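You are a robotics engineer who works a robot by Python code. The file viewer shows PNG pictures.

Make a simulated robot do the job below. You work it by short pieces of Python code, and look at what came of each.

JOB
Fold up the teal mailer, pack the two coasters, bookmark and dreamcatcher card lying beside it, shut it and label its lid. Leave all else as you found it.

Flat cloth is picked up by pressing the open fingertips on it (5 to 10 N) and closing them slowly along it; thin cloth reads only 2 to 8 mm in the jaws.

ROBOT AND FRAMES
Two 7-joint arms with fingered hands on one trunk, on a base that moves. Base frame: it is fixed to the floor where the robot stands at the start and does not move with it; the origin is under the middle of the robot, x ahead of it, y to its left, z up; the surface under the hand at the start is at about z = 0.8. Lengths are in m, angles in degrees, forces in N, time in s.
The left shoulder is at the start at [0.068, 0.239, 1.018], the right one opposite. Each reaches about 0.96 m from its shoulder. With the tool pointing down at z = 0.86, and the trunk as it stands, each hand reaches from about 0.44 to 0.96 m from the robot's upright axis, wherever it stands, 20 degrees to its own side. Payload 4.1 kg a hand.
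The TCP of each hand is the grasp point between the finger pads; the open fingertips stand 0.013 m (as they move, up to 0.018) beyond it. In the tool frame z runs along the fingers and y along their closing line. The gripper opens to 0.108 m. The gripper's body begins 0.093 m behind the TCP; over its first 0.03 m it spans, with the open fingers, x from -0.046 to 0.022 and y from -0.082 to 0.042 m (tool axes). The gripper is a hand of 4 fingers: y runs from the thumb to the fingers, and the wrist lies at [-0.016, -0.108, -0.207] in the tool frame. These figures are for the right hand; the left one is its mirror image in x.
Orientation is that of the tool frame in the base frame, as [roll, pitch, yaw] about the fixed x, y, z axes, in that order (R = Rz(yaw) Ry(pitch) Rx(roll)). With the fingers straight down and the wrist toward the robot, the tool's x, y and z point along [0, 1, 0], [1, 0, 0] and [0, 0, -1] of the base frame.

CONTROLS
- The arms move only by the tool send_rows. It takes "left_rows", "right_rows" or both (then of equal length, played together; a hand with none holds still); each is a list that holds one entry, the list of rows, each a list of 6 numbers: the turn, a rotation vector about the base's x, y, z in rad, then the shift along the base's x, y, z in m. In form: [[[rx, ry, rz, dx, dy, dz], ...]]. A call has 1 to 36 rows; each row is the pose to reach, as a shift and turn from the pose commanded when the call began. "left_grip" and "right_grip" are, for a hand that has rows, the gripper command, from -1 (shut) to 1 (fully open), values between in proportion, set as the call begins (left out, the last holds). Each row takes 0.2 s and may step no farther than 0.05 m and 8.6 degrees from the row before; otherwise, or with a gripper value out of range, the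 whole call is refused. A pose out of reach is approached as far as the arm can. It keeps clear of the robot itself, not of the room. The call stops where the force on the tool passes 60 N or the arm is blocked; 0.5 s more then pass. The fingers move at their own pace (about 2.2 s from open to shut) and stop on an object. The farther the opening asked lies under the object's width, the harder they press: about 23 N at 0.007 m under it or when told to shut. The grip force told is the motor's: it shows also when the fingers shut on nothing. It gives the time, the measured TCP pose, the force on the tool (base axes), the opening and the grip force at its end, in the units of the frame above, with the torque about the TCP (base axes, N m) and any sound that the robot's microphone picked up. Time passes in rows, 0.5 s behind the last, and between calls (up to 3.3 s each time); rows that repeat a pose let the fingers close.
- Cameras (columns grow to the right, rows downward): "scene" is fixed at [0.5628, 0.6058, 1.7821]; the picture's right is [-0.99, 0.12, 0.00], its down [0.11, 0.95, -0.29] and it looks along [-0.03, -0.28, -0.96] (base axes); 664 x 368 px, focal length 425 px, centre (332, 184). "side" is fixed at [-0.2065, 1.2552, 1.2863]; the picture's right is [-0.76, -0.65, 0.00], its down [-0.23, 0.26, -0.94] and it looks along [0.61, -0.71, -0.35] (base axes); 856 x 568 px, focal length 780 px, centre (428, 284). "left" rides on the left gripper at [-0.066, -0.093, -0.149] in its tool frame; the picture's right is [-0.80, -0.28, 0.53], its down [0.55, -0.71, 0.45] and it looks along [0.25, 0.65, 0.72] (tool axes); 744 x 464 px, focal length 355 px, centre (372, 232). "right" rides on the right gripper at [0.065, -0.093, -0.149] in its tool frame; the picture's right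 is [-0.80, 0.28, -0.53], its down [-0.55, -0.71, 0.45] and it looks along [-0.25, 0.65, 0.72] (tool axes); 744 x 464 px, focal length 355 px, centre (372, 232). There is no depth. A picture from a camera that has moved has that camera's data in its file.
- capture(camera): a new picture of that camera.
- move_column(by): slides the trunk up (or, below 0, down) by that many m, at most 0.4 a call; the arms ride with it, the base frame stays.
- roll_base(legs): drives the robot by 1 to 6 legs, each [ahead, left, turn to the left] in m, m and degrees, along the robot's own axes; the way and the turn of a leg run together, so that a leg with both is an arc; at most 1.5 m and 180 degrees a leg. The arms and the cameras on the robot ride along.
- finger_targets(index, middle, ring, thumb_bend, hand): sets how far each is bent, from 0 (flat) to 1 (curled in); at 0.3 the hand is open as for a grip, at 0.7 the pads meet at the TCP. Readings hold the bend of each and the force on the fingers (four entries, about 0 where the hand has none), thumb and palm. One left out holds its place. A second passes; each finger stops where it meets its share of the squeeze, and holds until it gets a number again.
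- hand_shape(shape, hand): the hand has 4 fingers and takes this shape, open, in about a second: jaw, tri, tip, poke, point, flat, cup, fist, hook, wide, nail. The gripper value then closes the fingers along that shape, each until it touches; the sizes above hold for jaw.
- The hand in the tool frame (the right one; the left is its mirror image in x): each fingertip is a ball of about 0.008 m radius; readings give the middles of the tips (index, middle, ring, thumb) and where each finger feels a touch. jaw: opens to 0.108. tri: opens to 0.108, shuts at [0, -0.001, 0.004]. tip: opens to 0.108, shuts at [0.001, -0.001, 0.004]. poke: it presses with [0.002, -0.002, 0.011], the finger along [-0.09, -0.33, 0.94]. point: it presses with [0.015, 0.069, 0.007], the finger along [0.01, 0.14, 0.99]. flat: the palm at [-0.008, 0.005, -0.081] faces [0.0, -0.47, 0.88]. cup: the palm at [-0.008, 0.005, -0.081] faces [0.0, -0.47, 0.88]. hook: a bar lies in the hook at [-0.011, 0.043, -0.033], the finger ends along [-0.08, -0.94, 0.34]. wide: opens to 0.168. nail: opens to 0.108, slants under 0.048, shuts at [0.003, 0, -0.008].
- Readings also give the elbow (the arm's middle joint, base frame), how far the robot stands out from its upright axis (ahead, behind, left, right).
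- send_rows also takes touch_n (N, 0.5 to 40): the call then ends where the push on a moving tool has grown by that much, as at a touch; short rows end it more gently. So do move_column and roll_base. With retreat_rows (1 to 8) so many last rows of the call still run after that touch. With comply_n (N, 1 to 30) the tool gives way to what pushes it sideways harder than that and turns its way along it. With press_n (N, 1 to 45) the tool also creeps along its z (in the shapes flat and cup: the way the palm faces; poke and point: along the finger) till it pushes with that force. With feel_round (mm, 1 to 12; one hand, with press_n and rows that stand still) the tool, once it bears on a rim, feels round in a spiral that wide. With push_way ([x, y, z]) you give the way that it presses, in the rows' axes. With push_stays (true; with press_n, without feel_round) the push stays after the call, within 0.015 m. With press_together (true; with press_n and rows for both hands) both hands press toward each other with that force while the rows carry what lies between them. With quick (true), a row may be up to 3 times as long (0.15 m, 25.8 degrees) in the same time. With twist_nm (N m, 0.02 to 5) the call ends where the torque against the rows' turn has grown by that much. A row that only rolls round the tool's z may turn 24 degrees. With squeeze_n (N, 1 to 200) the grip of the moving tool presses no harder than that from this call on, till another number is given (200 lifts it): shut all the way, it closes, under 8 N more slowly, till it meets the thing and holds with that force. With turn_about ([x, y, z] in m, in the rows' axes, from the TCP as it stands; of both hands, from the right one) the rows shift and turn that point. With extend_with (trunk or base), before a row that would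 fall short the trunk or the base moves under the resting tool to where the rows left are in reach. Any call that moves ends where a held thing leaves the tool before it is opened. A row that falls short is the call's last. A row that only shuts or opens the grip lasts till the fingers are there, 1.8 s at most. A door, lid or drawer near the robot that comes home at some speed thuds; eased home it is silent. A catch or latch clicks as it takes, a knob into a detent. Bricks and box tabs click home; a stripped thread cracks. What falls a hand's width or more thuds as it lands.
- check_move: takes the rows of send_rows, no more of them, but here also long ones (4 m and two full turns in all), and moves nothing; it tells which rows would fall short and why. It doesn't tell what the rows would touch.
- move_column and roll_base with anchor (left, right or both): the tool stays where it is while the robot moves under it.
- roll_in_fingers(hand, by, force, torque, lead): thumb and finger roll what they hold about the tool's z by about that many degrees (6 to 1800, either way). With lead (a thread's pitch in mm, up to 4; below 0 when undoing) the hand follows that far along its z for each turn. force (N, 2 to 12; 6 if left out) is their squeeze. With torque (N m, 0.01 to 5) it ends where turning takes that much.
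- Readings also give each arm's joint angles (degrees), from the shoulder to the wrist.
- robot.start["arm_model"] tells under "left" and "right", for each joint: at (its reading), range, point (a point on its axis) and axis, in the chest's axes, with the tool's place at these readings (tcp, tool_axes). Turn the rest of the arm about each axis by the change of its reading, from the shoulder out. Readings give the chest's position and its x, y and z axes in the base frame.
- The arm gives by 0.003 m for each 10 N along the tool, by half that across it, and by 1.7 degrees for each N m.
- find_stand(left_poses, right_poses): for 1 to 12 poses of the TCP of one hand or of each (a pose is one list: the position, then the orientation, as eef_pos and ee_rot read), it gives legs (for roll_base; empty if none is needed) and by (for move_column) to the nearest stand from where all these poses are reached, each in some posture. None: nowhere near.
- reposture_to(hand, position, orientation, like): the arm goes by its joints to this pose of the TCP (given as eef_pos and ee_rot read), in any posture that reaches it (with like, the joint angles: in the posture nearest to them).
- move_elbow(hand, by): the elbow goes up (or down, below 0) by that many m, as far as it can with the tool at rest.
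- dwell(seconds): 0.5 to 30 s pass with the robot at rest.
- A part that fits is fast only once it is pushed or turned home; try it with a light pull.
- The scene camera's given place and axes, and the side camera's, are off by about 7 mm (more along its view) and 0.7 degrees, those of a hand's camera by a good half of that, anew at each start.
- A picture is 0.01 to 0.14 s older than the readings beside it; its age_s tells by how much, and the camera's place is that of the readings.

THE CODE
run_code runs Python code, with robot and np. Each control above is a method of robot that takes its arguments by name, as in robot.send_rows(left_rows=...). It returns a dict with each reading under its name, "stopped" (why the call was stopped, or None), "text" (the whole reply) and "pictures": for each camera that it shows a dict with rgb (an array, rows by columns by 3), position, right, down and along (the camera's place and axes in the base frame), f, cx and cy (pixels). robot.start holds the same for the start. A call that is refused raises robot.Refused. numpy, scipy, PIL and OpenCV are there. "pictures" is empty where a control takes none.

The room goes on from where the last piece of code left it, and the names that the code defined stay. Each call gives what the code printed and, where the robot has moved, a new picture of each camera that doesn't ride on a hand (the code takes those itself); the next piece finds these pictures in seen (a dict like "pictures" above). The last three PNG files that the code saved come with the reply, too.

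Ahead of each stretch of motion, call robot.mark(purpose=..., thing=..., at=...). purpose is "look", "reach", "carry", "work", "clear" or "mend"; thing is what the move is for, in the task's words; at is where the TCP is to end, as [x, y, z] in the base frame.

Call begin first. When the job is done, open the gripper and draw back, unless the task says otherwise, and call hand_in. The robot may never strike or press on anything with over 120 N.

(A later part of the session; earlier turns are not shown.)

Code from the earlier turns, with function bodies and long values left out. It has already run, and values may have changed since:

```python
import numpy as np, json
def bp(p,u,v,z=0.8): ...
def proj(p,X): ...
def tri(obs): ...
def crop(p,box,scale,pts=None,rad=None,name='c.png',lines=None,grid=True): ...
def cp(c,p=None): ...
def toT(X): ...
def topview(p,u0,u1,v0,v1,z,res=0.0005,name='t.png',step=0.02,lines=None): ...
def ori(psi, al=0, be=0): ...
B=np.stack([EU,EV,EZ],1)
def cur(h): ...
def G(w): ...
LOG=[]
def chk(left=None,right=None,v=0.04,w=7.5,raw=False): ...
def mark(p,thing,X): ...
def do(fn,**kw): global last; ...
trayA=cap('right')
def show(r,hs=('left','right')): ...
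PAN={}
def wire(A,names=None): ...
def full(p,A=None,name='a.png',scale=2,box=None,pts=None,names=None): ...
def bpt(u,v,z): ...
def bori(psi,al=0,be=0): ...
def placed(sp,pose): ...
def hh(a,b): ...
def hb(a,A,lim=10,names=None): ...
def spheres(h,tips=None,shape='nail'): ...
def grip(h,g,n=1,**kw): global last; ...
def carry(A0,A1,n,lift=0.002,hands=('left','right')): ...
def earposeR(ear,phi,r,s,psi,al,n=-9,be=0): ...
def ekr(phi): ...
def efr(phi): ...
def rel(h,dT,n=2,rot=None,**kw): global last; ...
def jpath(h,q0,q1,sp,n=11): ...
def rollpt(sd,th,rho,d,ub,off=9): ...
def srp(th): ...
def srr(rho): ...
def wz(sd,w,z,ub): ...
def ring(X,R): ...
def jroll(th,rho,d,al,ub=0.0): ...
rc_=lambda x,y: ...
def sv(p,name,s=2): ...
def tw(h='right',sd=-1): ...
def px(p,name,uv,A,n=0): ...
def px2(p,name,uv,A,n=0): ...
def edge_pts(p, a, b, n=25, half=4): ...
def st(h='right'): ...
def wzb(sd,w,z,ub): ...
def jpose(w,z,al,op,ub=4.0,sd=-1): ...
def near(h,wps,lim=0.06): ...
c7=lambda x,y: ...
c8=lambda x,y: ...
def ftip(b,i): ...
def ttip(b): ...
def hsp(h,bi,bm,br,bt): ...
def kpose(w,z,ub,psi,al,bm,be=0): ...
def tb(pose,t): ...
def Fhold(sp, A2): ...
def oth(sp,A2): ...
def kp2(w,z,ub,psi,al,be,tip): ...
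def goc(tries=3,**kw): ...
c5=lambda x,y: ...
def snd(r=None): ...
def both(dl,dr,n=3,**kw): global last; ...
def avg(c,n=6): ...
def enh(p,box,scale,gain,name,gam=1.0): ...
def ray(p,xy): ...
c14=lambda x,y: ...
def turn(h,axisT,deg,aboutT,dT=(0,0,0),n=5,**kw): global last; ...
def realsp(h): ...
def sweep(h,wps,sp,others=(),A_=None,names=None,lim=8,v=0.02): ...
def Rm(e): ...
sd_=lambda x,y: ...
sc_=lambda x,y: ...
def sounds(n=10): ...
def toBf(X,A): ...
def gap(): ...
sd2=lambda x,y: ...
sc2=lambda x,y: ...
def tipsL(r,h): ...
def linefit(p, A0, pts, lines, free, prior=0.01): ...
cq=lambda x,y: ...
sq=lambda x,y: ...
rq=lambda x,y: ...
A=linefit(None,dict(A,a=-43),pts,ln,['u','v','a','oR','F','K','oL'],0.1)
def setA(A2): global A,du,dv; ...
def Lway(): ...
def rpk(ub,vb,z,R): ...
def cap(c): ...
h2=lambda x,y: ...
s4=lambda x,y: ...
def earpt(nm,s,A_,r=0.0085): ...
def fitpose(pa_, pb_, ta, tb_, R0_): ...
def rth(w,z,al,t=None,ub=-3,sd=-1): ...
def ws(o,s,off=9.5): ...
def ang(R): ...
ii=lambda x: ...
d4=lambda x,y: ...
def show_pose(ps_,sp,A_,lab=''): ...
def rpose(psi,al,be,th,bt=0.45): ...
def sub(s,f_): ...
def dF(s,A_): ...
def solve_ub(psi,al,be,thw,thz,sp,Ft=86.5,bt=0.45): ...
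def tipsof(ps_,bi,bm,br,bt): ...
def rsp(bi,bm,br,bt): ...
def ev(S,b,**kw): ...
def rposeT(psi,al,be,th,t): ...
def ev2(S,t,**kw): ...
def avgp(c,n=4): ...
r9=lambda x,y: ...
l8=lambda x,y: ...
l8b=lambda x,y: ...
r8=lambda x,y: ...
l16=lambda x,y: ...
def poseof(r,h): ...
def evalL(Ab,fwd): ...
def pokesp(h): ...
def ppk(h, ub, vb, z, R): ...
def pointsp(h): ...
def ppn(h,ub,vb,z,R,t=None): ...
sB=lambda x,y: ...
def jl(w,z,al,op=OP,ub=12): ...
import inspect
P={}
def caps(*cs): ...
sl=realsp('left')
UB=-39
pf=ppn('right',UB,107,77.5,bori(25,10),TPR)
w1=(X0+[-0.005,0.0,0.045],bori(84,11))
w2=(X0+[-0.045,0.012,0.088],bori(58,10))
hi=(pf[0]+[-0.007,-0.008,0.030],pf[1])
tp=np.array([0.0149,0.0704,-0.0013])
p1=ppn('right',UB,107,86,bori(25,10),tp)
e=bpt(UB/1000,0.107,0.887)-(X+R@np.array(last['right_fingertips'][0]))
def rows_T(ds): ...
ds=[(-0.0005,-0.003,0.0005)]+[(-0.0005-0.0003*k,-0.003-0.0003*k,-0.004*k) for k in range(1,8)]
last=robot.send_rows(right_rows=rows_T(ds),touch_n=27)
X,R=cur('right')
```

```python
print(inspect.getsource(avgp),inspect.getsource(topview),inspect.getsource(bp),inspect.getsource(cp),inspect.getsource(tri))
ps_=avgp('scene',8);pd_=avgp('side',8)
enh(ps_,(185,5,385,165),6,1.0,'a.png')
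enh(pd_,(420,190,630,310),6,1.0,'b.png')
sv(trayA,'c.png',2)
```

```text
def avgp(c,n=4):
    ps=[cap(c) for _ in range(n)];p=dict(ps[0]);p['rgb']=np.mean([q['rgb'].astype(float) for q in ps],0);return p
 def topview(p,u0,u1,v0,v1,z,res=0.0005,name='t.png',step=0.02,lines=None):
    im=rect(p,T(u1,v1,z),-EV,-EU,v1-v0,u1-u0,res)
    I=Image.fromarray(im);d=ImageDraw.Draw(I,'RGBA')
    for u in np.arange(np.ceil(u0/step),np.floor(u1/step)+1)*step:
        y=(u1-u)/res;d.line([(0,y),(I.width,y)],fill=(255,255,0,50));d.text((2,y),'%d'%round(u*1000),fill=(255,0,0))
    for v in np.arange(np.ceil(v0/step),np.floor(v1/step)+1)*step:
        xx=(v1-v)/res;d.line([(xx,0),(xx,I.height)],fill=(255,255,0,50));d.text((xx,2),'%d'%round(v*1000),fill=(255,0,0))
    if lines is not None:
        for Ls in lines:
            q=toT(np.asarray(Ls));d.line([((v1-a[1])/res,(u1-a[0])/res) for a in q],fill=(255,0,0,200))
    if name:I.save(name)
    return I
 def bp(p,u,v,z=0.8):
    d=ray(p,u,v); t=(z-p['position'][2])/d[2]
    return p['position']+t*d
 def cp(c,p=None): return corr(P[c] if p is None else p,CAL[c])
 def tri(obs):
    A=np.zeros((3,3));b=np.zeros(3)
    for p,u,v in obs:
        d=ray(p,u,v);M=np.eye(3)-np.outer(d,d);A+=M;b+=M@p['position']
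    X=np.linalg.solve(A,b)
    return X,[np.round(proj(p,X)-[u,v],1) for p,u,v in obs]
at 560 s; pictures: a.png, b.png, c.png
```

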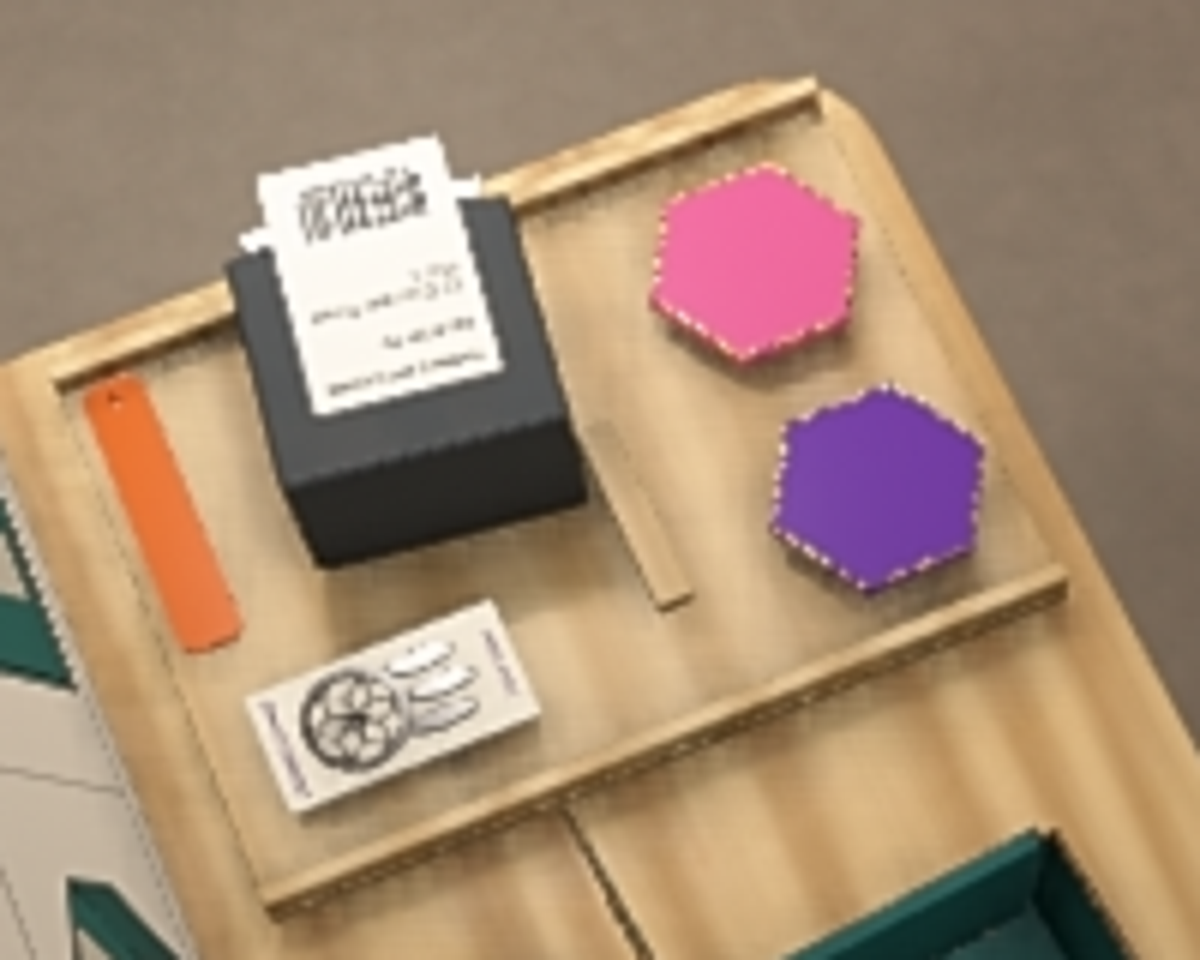

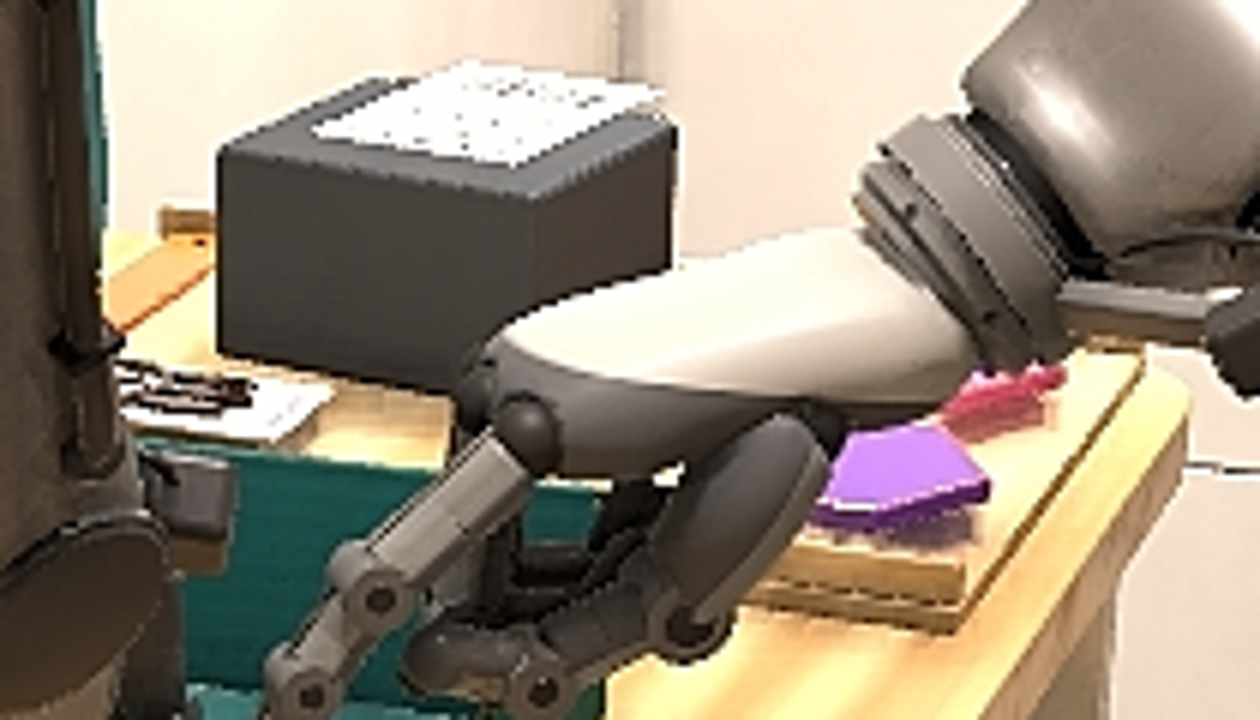

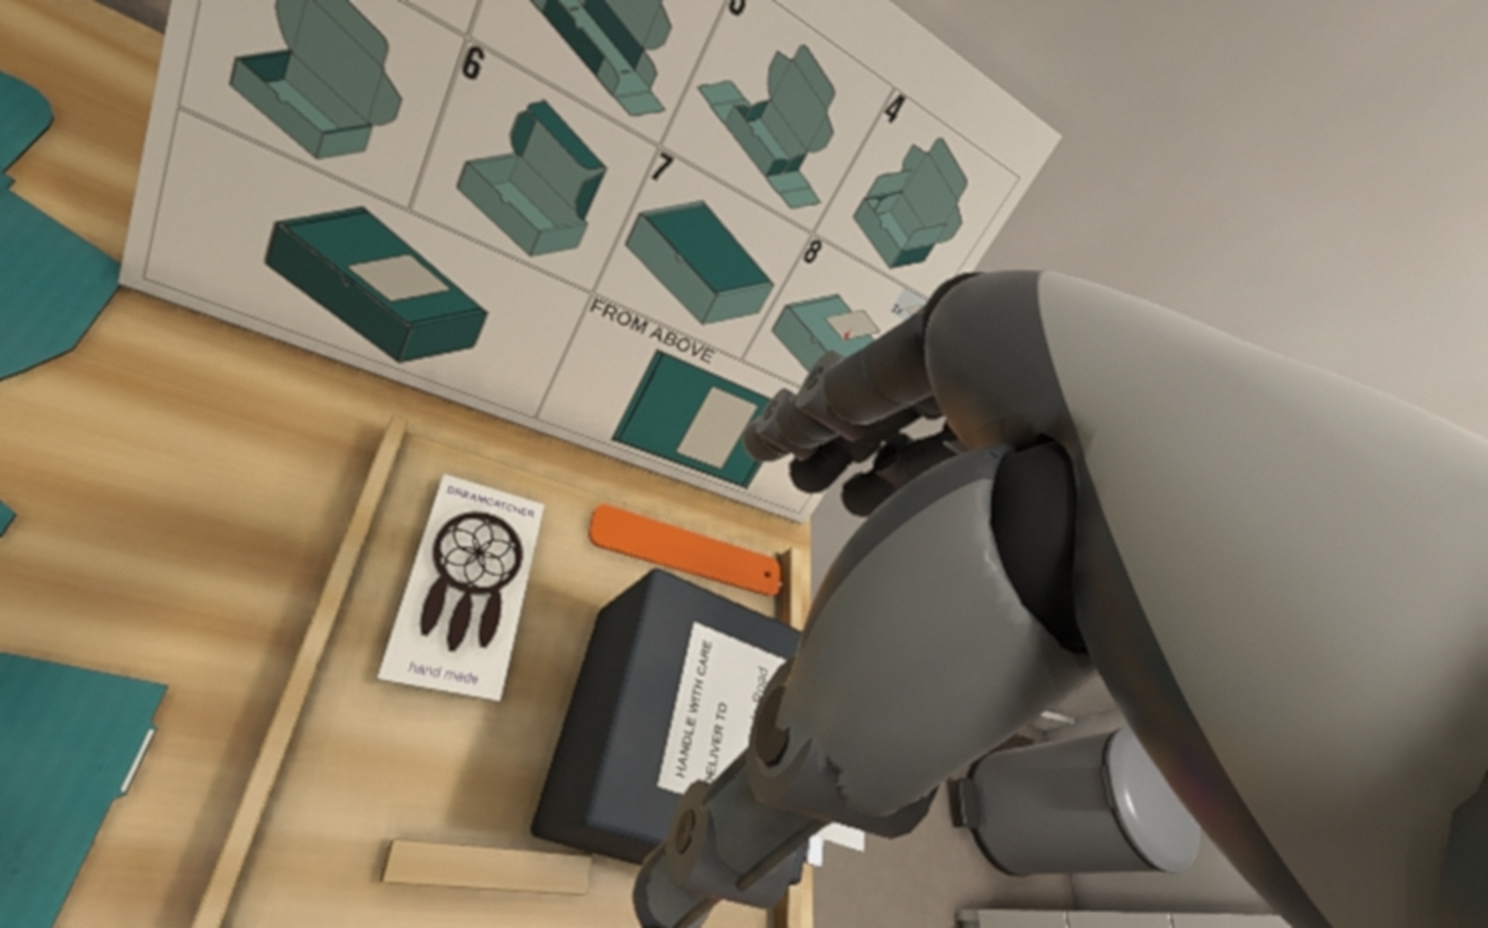

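```python
s6=lambda x,y:(x/6+185,y/6+5)
d6=lambda x,y:(x/6+420,y/6+190)
def tr2(a,b,pa=None,pb=None):
    X,r=tri([(pa or ps_,*a),(pb or trayA,*b)]);return (toT(X)*1000).round(1),r
for a,b in [((298,812),(444,475)),((247,697),(544,504)),((489,601),(499,701)),((540,714),(377,678)),((115,398),(767,574)),((188,655),(596,503)),((245,635),(587,541)),((80,392),(783,557)),((135,370),(778,597)),((662,603),(392,841)),((692,593),(385,879))]:
    print(tr2(s6(*a),(b[0]/2,b[1]/2)))
print('purple',tr2(s6(972,542),d6(990,480),pb=pd_),tr2(s6(870,594),d6(858,513),pb=pd_),tr2(s6(985,437),d6(938,425),pb=pd_))
for z in (0.825,):
  for nm,cs in (('purple',[(887,381),(985,437),(972,542),(870,594),(771,532),(785,425)]),('pink',[(768,160),(862,218),(848,315),(742,361),(650,303),(662,202)])):
    Q=np.array([toT(bp(ps_,*s6(*c),z)) for c in cs])*1000;c=Q.mean(0)
    print(nm,c.round(1),np.linalg.norm(Q-c,axis=1).round(1),np.degrees(np.arctan2(*(Q-c)[:,[1,0]].T)).round(1))
```

```text
Traceback (most recent call last):
  File "code317", line 6, in <module>
    print(tr2(s6(*a),(b[0]/2,b[1]/2)))
          ~~~^^^^^^^^^^^^^^^^^^^^^^^^
  File "code317", line 4, in tr2
    X,r=tri([(pa or ps_,*a),(pb or trayA,*b)]);return (toT(X)*1000).round(1),r
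        ~~~^^^^^^^^^^^^^^^^^^^^^^^^^^^^^^^^^^^
  File "code2", line 17, in tri
    d=ray(p,u,v);M=np.eye(3)-np.outer(d,d);A+=M;b+=M@p['position']
TypeError: ray() takes 2 positional arguments but 3 were given
at 560 s; pictures: none, as the robot has not moved
```

```python
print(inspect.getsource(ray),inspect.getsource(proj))
def rayd(p,px):
    d=np.asarray(p['along'])+np.asarray(p['right'])*(px[0]-p['cx'])/p['f']+np.asarray(p['down'])*(px[1]-p['cy'])/p['f'];return d/np.linalg.norm(d)
def bpz(p,px,z):
    d=rayd(p,px);return toT(np.asarray(p['position'])+d*(z-p['position'][2])/d[2])
def tri2(*obs):
    M_=np.zeros((3,3));b=np.zeros(3)
    for p,px in obs:
        d=rayd(p,px);M=np.eye(3)-np.outer(d,d);M_+=M;b+=M@p['position']
    X=np.linalg.solve(M_,b)
    return (toT(X)*1000).round(1),[np.round(proj(p,X)-px,1).tolist() for p,px in obs]
for a,b in [((298,812),(444,475)),((247,697),(544,504)),((489,601),(499,701)),((540,714),(377,678)),((115,398),(767,574)),((188,655),(596,503)),((245,635),(587,541)),((80,392),(783,557)),((135,370),(778,597)),((662,603),(392,841)),((692,593),(385,879))]:
    print(tri2((ps_,s6(*a)),(trayA,(b[0]/2,b[1]/2))))
for a,b in [((972,542),(990,480)),((870,594),(858,513)),((985,437),(938,425))]: print('purple',tri2((ps_,s6(*a)),(pd_,d6(*b))))
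for z in (0.825,):
  for nm,cs in (('purple',[(887,381),(985,437),(972,542),(870,594),(771,532),(785,425)]),('pink',[(768,160),(862,218),(848,315),(742,361),(650,303),(662,202)])):
    Q=np.array([bpz(ps_,s6(*c),z) for c in cs])*1000;c=Q.mean(0)
    print(nm,c.round(1),np.linalg.norm(Q-c,axis=1).round(1),np.degrees(np.arctan2(*(Q-c)[:,[1,0]].T)).round(1))
```

```text
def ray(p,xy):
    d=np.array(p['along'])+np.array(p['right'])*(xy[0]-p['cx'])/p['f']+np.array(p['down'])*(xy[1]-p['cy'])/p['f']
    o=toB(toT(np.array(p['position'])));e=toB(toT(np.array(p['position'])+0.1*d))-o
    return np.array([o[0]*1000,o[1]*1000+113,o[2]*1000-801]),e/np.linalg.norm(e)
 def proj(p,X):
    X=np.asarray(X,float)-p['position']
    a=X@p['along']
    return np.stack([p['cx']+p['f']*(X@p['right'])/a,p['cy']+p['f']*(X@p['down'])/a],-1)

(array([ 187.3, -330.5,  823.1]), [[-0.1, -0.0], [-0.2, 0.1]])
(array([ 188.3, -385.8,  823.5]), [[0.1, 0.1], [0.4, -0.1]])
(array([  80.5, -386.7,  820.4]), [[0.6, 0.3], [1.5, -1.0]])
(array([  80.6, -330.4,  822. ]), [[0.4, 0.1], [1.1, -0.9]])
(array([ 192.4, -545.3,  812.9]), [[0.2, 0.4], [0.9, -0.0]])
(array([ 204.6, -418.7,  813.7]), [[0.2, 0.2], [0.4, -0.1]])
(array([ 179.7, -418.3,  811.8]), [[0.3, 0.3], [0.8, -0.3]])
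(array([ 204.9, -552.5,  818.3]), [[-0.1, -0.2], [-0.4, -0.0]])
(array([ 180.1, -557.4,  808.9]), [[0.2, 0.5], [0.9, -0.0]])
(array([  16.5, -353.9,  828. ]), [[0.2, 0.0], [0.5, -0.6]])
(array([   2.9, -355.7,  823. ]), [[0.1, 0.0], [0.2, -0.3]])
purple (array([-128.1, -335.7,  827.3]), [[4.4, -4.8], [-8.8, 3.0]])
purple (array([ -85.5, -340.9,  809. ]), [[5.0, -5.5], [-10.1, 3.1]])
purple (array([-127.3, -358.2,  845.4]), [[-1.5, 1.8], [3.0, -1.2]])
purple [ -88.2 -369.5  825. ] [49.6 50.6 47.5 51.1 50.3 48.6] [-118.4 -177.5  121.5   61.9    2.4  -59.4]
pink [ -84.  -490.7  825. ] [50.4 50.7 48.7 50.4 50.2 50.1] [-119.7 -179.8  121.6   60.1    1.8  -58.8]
at 560 s; pictures: none, as the robot has not moved
```

```python
XL,RL=cur('left')
park=(np.array([-0.03,0.165,0.955]),bori(-88,3))
mark('clear','teal mailer',park[0])
grip('left',G(0.044),n=2)
print(last['left_fingertips'])
sweep('left',[(XL+[0.002,0,0.03],RL),(XL+[0.003,0.006,0.065],RL),park],spheres('left',np.array(last['left_fingertips']),'jaw'),[realsp('right')],lim=8)
```

```text
t 563.0 stopped: None
  left T [-14.   48.6 829. ] rot [173.0, 0.2, 20.6] F [1.2 0.5 0.6] w 0.0443 ff [0.0, 0.0, 0.1, 0.1, 0.0, 0.0] q [85.6, 41.3, -128.0, 95.8, 36.6, 13.4, 38.9]
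  right T [-109.1   -5.3  858.9] rot [164.0, -1.0, 136.5] F [ 2.5  1.7 10. ] w 0.1037 ff [10.4, 0.0, 0.0, 0.0, 0.0, 0.1] q [16.4, 26.3, -58.7, 125.0, -7.2, -67.7, 45.5]
     touch T [[-60.3, 37.9, 872.4], None, None, None]
[[-0.0084, 0.0306, 0.0045], [0.0095, 0.0294, 0.0039], [0.0266, 0.0298, 0.0003], [0.0021, -0.0298, 0.003]]
[-13, 48, 849] [33] {}
[-12, 48, 868] [34] {}
[-11, 51, 889] [33] {}
[-11, 57, 903] [33] {}
[-12, 66, 916] [34] {}
[-14, 79, 928] [40] {}
[-17, 95, 938] [49] {}
[-20, 115, 946] [63] {}
[-25, 139, 952] [81] {}
[-30, 165, 955] [101] {}
at 563 s; pictures: scene, side
```

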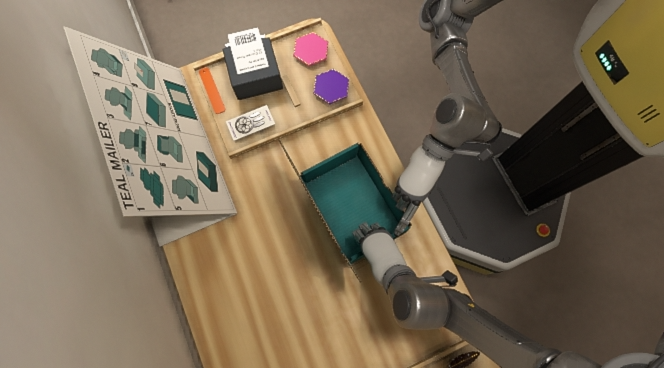

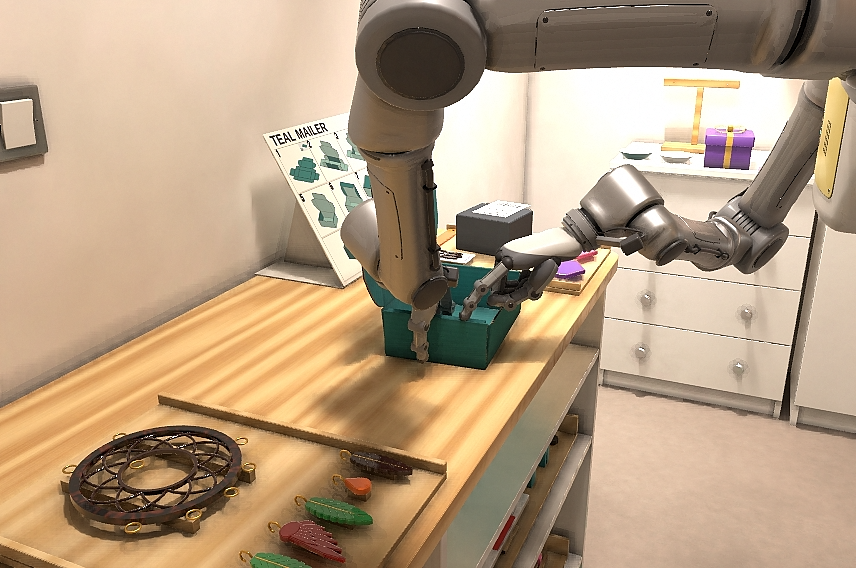

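```python
XL,RL=cur('left');XR,RR=cur('right')
PUR=np.array([-0.0882,-0.3695,0.825]);PNK=np.array([-0.084,-0.4907,0.825])
hov=(PUR+[0,0,0.070],ori(31,0))
wl=[(XL+[0.002,0,0.03],RL),(XL+[0.003,0.006,0.065],RL),park]
wr=[(XR+[-0.002,-0.002,0.022],bori(25,13)),(XR+[-0.003,-0.04,0.05],bori(26,10)),(np.array([-0.10,-0.22,0.915]),ori(30,4)),hov]
chk(left=wl,right=wr)
sweep('right',wr,pointsp('right'),[],lim=15,v=0.04)
mark('reach','purple coaster',PUR)
goc(left=wl,right=wr)
do('hand_shape',shape='tri',hand='right')
print(np.round(ang(cur('right')[1]),1),last['right_fingertips'])
caps()
sv(P['right'],'a.png');sv(P['left'],'b.png')
```

```text
rows [12, 12]
every row is in reach
left fingertips at the last pose, as now bent (base frame): [[0.392, 0.57, 0.954], [0.409, 0.578, 0.953], [0.425, 0.584, 0.958], [0.378, 0.629, 0.951]]
right fingertips at the last pose, as now bent (base frame): [[0.52, 0.13, 0.887], [0.489, 0.057, 0.947], [0.5, 0.046, 0.958], [0.502, 0.104, 0.918]]
[-112, -14, 892] [] {}
[-112, -51, 909] [] {}
[-111, -89, 912] [] {}
[-108, -129, 914] [] {}
[-104, -171, 915] [] {}
[-101, -211, 915] [] {}
[-98, -251, 914] [] {}
[-95, -291, 910] [] {}
[-91, -330, 903] [] {}
[-88, -370, 895] [] {}
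t 566.5 stopped: None
  left T [-28.1 165.5 956.5] rot [176.8, 0.2, 22.8] F [0.1 0.3 0.6] w 0.0443 ff [0.1, 0.1, 0.0, 0.0, 0.1, 0.1] q [106.3, 57.2, -144.6, 108.8, 27.3, 21.3, 49.2]
  right T [ -90.6 -371.4  888.8] rot [-178.3, 0.5, 137.9] F [-0.4 -0.4  0. ] w 0.0001 ff [0.1, 0.0, 0.0, 0.0, 0.0, 0.0] q [6.2, 72.9, -26.5, 126.6, 53.4, -50.5, 17.6]
t 567.4 stopped: None
  left T [-28.1 165.4 956.4] rot [176.8, 0.2, 22.8] F [ 0.2  0.2 -0.1] w 0.0443 ff [0.1, 0.0, 0.0, 0.0, 0.1, 0.0] q [106.3, 57.1, -144.6, 108.8, 27.3, 21.3, 49.2]
  right T [ -90.7 -371.6  888.8] rot [-178.0, 0.0, 137.9] F [-0.8 -0.6  0.4] w 0.0992 ff [0.0, 0.0, 0.0, 0.1, 0.0, 0.1] q [6.5, 73.0, -26.6, 126.4, 54.4, -50.6, 17.4]
[31 -2  0] [[0.0099, 0.0622, 0.0046], [-0.0103, 0.053, 0.0042], [-0.0269, -0.008, -0.0609], [-0.0073, -0.0564, 0.0024]]
at 568 s; pictures: scene, side, a.png, b.png
```

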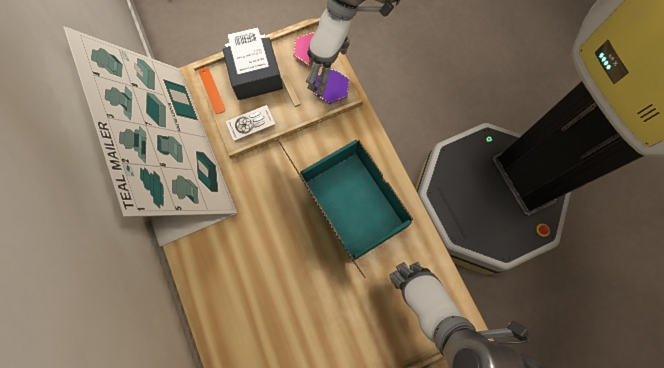

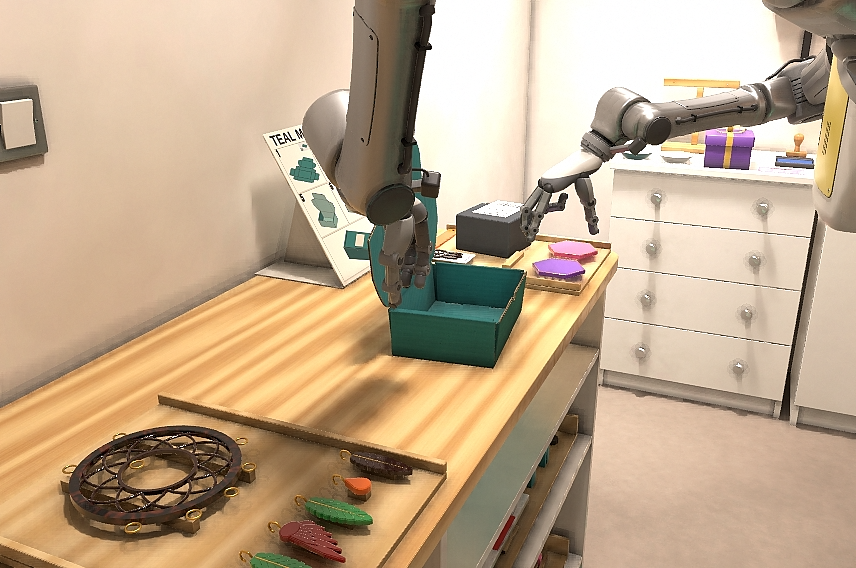

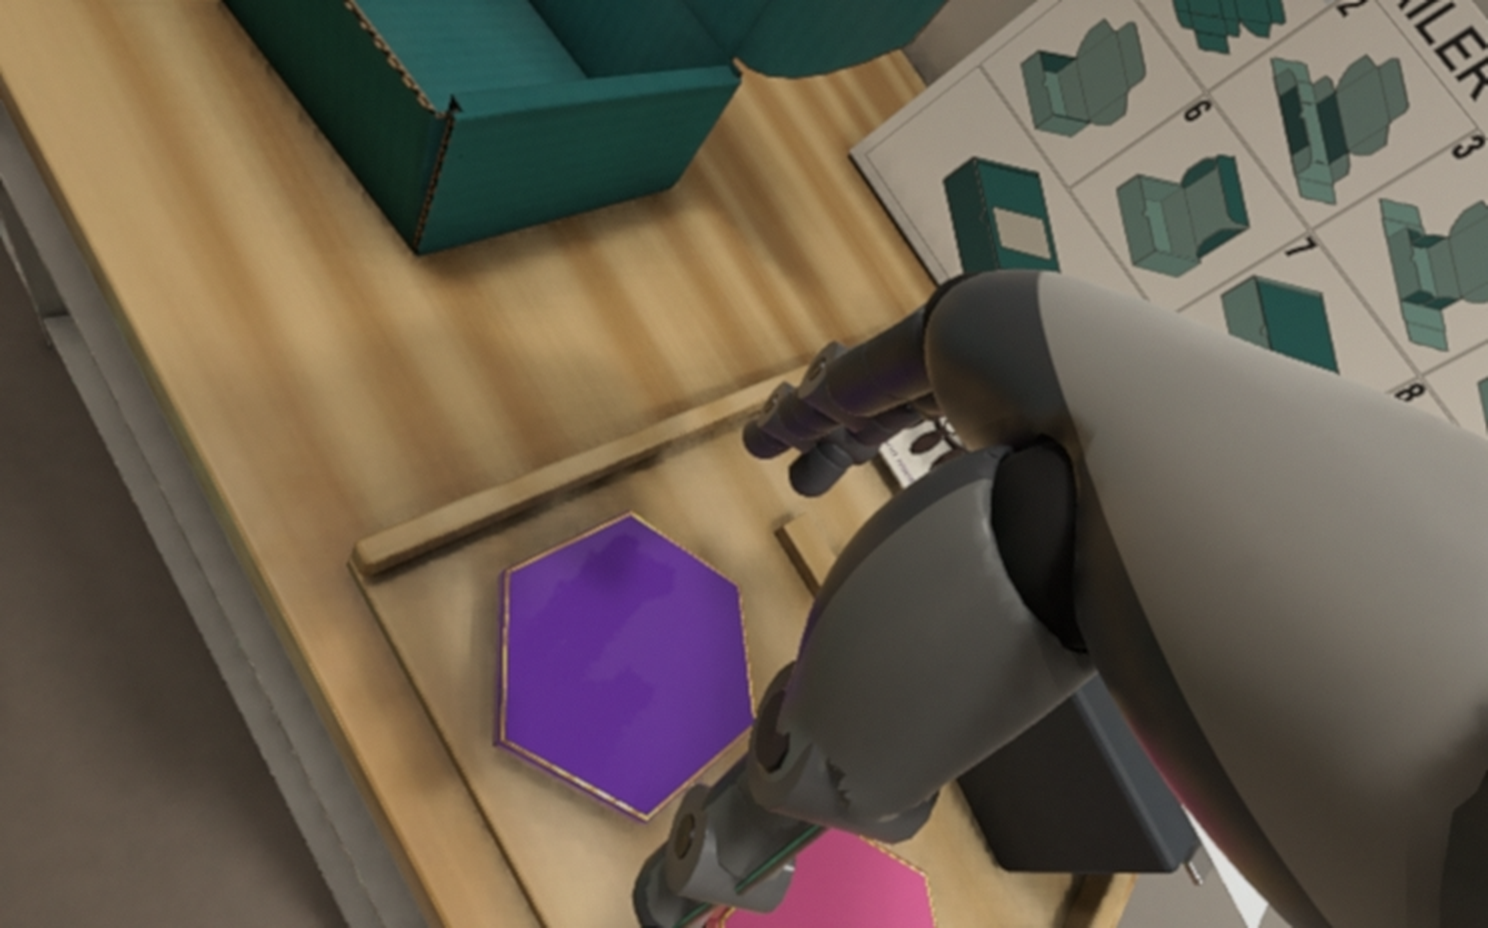

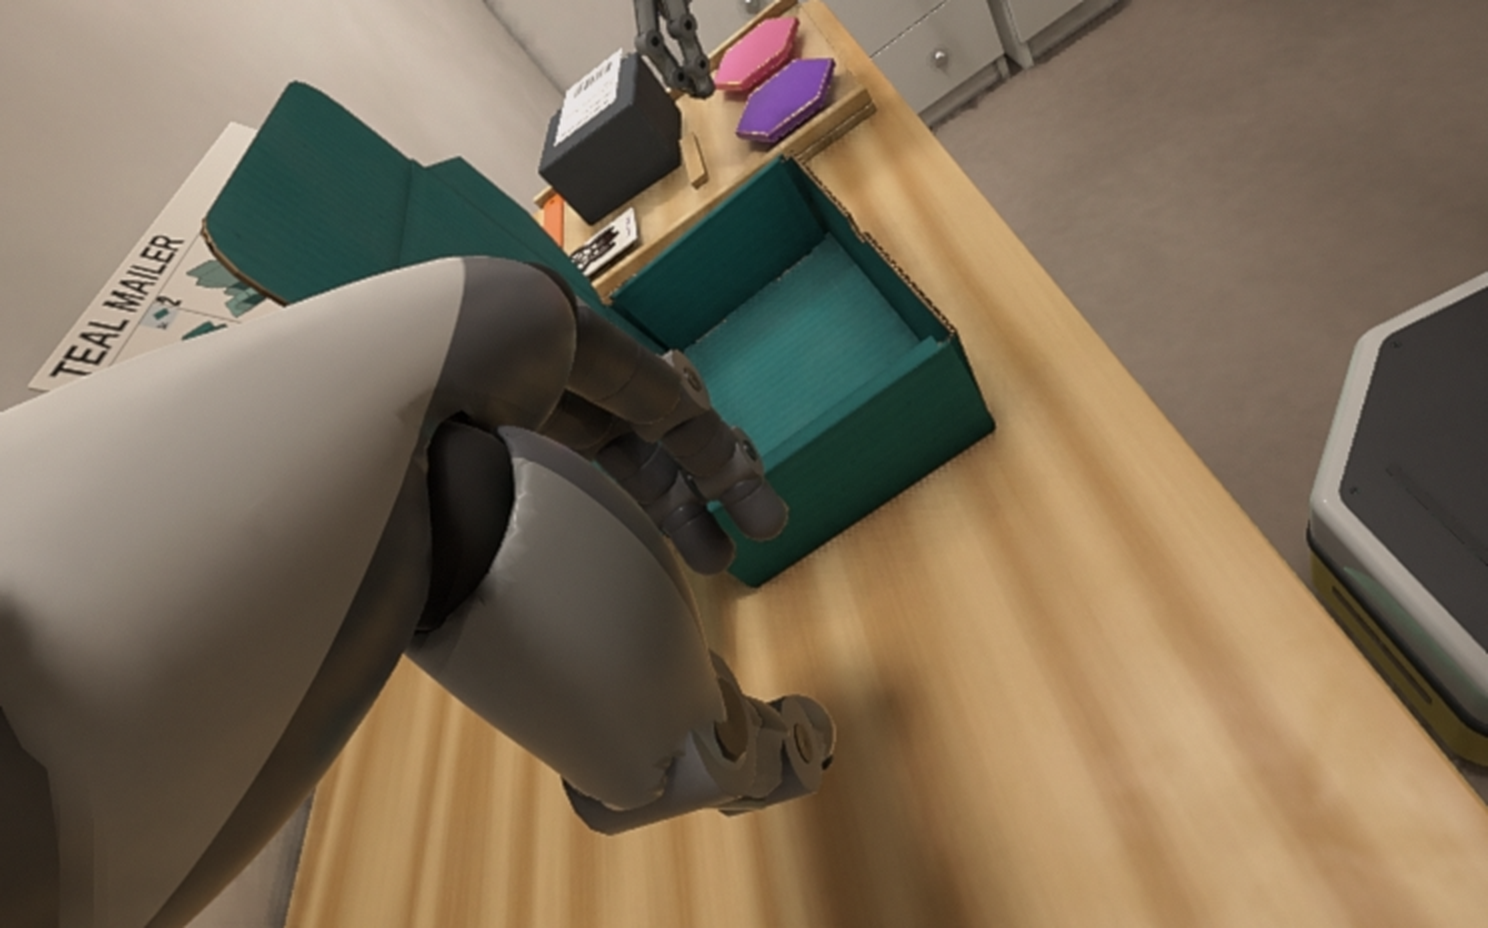

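```python
pr=P['right'];hovP=dict(pr)
Q=[]
for a,b in [((870,594),(631,513)),((771,532),(738,586)),((785,425),(753,718)),((887,381),(647,819)),((985,437),(502,742)),((972,542),(506,571))]:
    x=tri2((ps_,s6(*a)),(pr,(b[0]/2,b[1]/2)));print(x);Q.append(x[0])
Q=np.array(Q);c=Q.mean(0);print(c,np.linalg.norm(Q-c,axis=1).round(1),np.degrees(np.arctan2(*(Q-c)[:,[1,0]].T)).round(1))
pd_=avgp('side',6);ps2=avgp('scene',6)
enh(pd_,(420,190,630,310),6,0.9,'a.png')
enh(P['left'],(250,0,460,120),6,1.0,'b.png')
crop(ps2,(270,130,470,340),4,None,None,'c.png',wire(A,None))
```

```text
(array([ -64.1, -325.5,  823.6]), [[-0.2, -0.1], [-0.7, -0.3]])
(array([ -38.7, -368.5,  821.8]), [[0.2, 0.2], [0.7, 0.3]])
(array([ -63.8, -409.2,  825.3]), [[0.5, 0.5], [2.3, 1.3]])
(array([-112.3, -411.4,  825. ]), [[0.5, 0.5], [2.5, 1.3]])
(array([-138.2, -368.5,  829.3]), [[0.4, 0.2], [2.1, 0.6]])
(array([-113.2, -326.7,  827.6]), [[0.5, 0.2], [2.4, 0.6]])
[ -88.38333333 -368.3         825.43333333] [49.2 49.8 47.7 49.3 50.  48.5] [  60.4   -0.2  -59.  -119.  -179.8  120.8]
at 568 s; pictures: a.png, b.png, c.png
```

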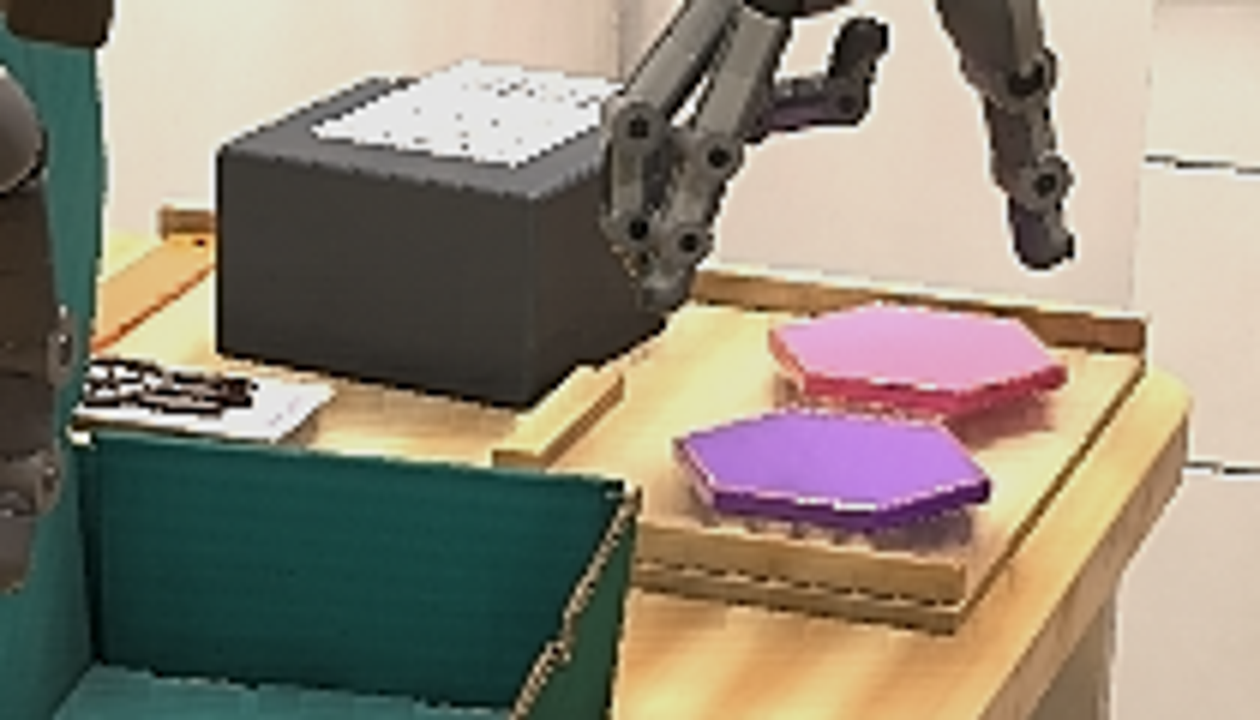

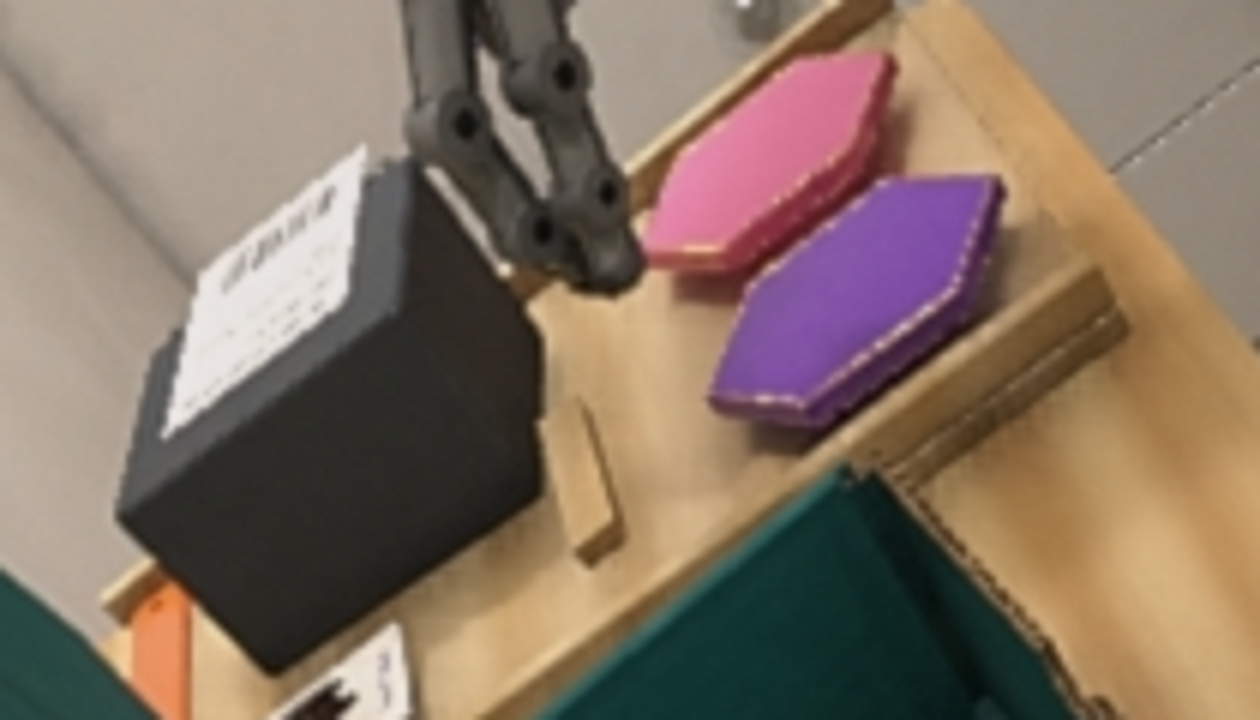

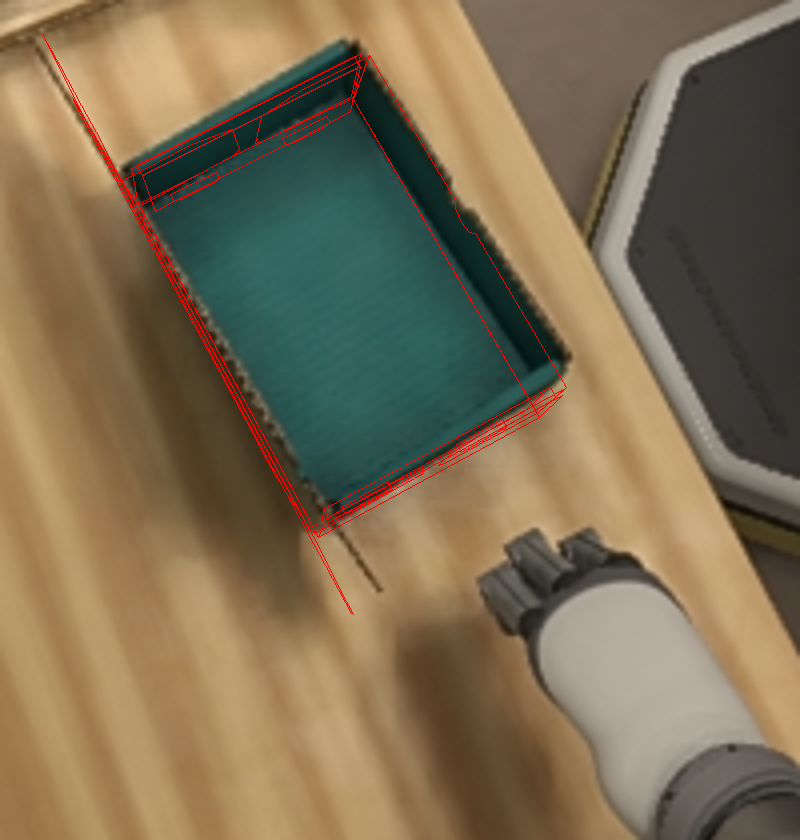

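```python
pl=P['left'];l6=lambda x,y:(x/6+250,y/6)
Q=[]
for a,b,c_ in [((870,594),(631,513),(717,488)),((771,532),(738,586),(675,441)),((785,425),(753,718),(783,410)),((887,381),(647,819),(940,423)),((985,437),(502,742),(990,481)),((972,542),(506,571),(882,507))]:
    x=tri2((ps_,s6(*a)),(pr,(b[0]/2,b[1]/2)),(pd_,d6(*c_)));print(x, tri2((pr,(b[0]/2,b[1]/2)),(pd_,d6(*c_)))[0]);Q.append(x[0])
print(np.mean(Q,0))
Q=[]
for a,c_ in [((742,361),(803,372)),((650,303),(770,332)),((662,202),(872,300)),((768,160),(1018,316)),((862,218),(1065,363)),((848,315),(963,392))]:
    x=tri2((ps_,s6(*a)),(pd_,d6(*c_)));print(x);Q.append(x[0])
print(np.mean(Q,0))
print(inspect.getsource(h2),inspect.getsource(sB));print({k:(v if k in('base','F','oR','lid','dR','tuck') else None) for k,v in PAN.items()})
```

```text
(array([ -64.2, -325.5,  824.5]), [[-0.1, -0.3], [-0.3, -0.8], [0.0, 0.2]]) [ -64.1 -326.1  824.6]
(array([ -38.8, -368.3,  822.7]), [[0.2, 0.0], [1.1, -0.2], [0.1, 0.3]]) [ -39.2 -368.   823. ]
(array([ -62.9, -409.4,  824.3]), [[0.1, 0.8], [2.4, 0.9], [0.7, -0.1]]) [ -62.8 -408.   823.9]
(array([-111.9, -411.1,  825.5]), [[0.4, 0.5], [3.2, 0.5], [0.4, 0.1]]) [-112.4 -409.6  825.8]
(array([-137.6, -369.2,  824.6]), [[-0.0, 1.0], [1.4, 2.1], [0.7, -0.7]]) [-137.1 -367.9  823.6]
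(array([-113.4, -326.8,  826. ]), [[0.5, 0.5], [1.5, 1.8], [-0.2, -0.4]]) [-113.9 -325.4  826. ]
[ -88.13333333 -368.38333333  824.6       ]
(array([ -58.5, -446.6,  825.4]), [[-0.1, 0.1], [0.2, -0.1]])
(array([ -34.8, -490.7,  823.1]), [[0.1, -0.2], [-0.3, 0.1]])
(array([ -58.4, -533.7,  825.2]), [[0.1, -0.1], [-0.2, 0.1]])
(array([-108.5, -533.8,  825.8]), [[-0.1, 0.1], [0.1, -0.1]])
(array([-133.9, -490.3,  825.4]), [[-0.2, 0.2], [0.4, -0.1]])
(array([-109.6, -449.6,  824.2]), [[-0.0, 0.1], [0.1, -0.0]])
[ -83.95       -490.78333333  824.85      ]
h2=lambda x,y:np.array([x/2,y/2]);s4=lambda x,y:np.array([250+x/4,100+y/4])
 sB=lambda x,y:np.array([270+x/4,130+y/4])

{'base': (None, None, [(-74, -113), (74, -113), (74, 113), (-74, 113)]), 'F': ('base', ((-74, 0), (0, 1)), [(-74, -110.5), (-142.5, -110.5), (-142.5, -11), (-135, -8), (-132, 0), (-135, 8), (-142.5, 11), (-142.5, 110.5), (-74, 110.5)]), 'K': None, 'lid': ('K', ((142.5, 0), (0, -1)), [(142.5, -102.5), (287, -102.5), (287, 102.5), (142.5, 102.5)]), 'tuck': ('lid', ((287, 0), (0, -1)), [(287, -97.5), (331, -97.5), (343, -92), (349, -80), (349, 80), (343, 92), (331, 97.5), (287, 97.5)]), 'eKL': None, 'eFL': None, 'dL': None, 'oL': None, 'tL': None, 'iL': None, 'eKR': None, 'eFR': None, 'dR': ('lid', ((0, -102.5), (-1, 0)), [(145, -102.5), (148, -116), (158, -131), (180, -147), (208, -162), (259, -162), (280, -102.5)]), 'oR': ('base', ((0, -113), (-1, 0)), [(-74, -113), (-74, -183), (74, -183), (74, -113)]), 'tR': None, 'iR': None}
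at 568 s; pictures: none, as the robot has not moved
```

```python
pts=[('base',(-75.5,-114.5),-1,h2(418,253),pr),('base',(75.5,-114.5),-1,h2(672,187),pr),('F',(-142.5,-110.5),0,h2(443,112),pr),
('base',(-75.5,114.5),-1,h2(995,427),pl),('base',(75.5,114.5),-1,h2(755,587),pl),('F',(-142.5,110.5),0,h2(953,332),pl),('F',(-142.5,-110.5),0,h2(793,158),pl),
('F',(-142.5,110.5),0,sB(568,355),ps2),('F',(-142.5,-110.5),0,sB(357,42),ps2),('dR',(259,-162),0,sB(36,38),ps2),('dL',(259,162),0,sB(382,592),ps2)]
A2=linefit(None,A,pts,[],['u','v','a','F','lid']);setA(A2)
TRI=lambda w:[[0.009,(w+0.016)/2,0.004],[-0.01,(w+0.016)/2,0.004],[-0.027,-0.008,-0.061],[-0.006,-(w+0.016)/2,0.002]]
spT=spheres('right',TRI(0.1),'jaw')
sl=realsp('left')
for psi in (50,60,75,90):
  for ub,vb in ((8,46),(8,-46),(0,46),(0,-46)):
    ps=(bpt(ub/1000,vb/1000,0.8155),bori(psi,0))
    print(psi,ub,vb,hb(placed(spT,ps),A,20,['F','K','lid','tuck','dL','dR','iL','iR','tL','tR']),hh(placed(spT,ps),sl)[0])
full(pr,A,'a.png',2,names=['base','F','oR','tR','lid','dR','K'])
```

```text
{'u': np.float64(-13.2), 'v': np.float64(-72.5), 'a': np.float64(7.6), 'F': np.float64(85.9), 'lid': np.float64(3.1)} res [ 0.3  2.9  1.7  0.1 -0.6 -0.2  2.   0.5  0.6  1.9 -0.1  0.3 -3.  -2.
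  0.6  1.2 -1.  -0.2 -0.3 -0.7 -0.1 -0.1]
50 8 46 {'K': (12, 'm2'), 'lid': (19, 'palm'), 'iL': (1, 'i2'), 'tL': (9, 'i1'), 'table': (4, 'i3')} 117
50 8 -46 {'K': (12, 'm2'), 'lid': (19, 'palm'), 'iR': (0, 't2'), 'tR': (5, 't1'), 'table': (4, 'i3')} 203
50 0 46 {'iL': (1, 'i2'), 'tL': (9, 'i1'), 'table': (4, 'i3')} 118
50 0 -46 {'iR': (0, 't2'), 'tR': (5, 't1'), 'table': (4, 'i3')} 203
60 8 46 {'K': (20, 'm2'), 'lid': (19, 'palm'), 'iL': (-3, 'i2'), 'tL': (6, 'i1'), 'table': (4, 'i3')} 116
60 8 -46 {'K': (20, 'm2'), 'lid': (19, 'palm'), 'iR': (-6, 't2'), 'tR': (1, 't1'), 'table': (4, 'i3')} 201
60 0 46 {'iL': (-3, 'i2'), 'tL': (6, 'i1'), 'table': (4, 'i3')} 117
60 0 -46 {'iR': (-6, 't2'), 'tR': (1, 't1'), 'table': (4, 'i3')} 202
75 8 46 {'iL': (-7, 'm2'), 'tL': (2, 'm1'), 'table': (4, 'i3')} 116
75 8 -46 {'iR': (-10, 't2'), 'tR': (-3, 't1'), 'table': (4, 'i3')} 201
75 0 46 {'iL': (-7, 'm2'), 'tL': (2, 'm1'), 'table': (4, 'i3')} 117
75 0 -46 {'iR': (-10, 't2'), 'tR': (-3, 't1'), 'table': (4, 'i3')} 201
90 8 46 {'lid': (10, 'wrist'), 'tuck': (10, 'wrist'), 'iL': (-9, 'm2'), 'tL': (-2, 'm1'), 'table': (4, 'i3')} 116
90 8 -46 {'dR': (14, 'wrist'), 'iR': (-9, 't2'), 'tR': (-4, 't1'), 'table': (4, 'i3')} 198
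90 0 46 {'lid': (18, 'wrist'), 'tuck': (18, 'wrist'), 'iL': (-9, 'm2'), 'tL': (-2, 'm1'), 'table': (4, 'i3')} 116
90 0 -46 {'iR': (-9, 't2'), 'tR': (-4, 't1'), 'table': (4, 'i3')} 198
at 568 s; pictures: a.png
```

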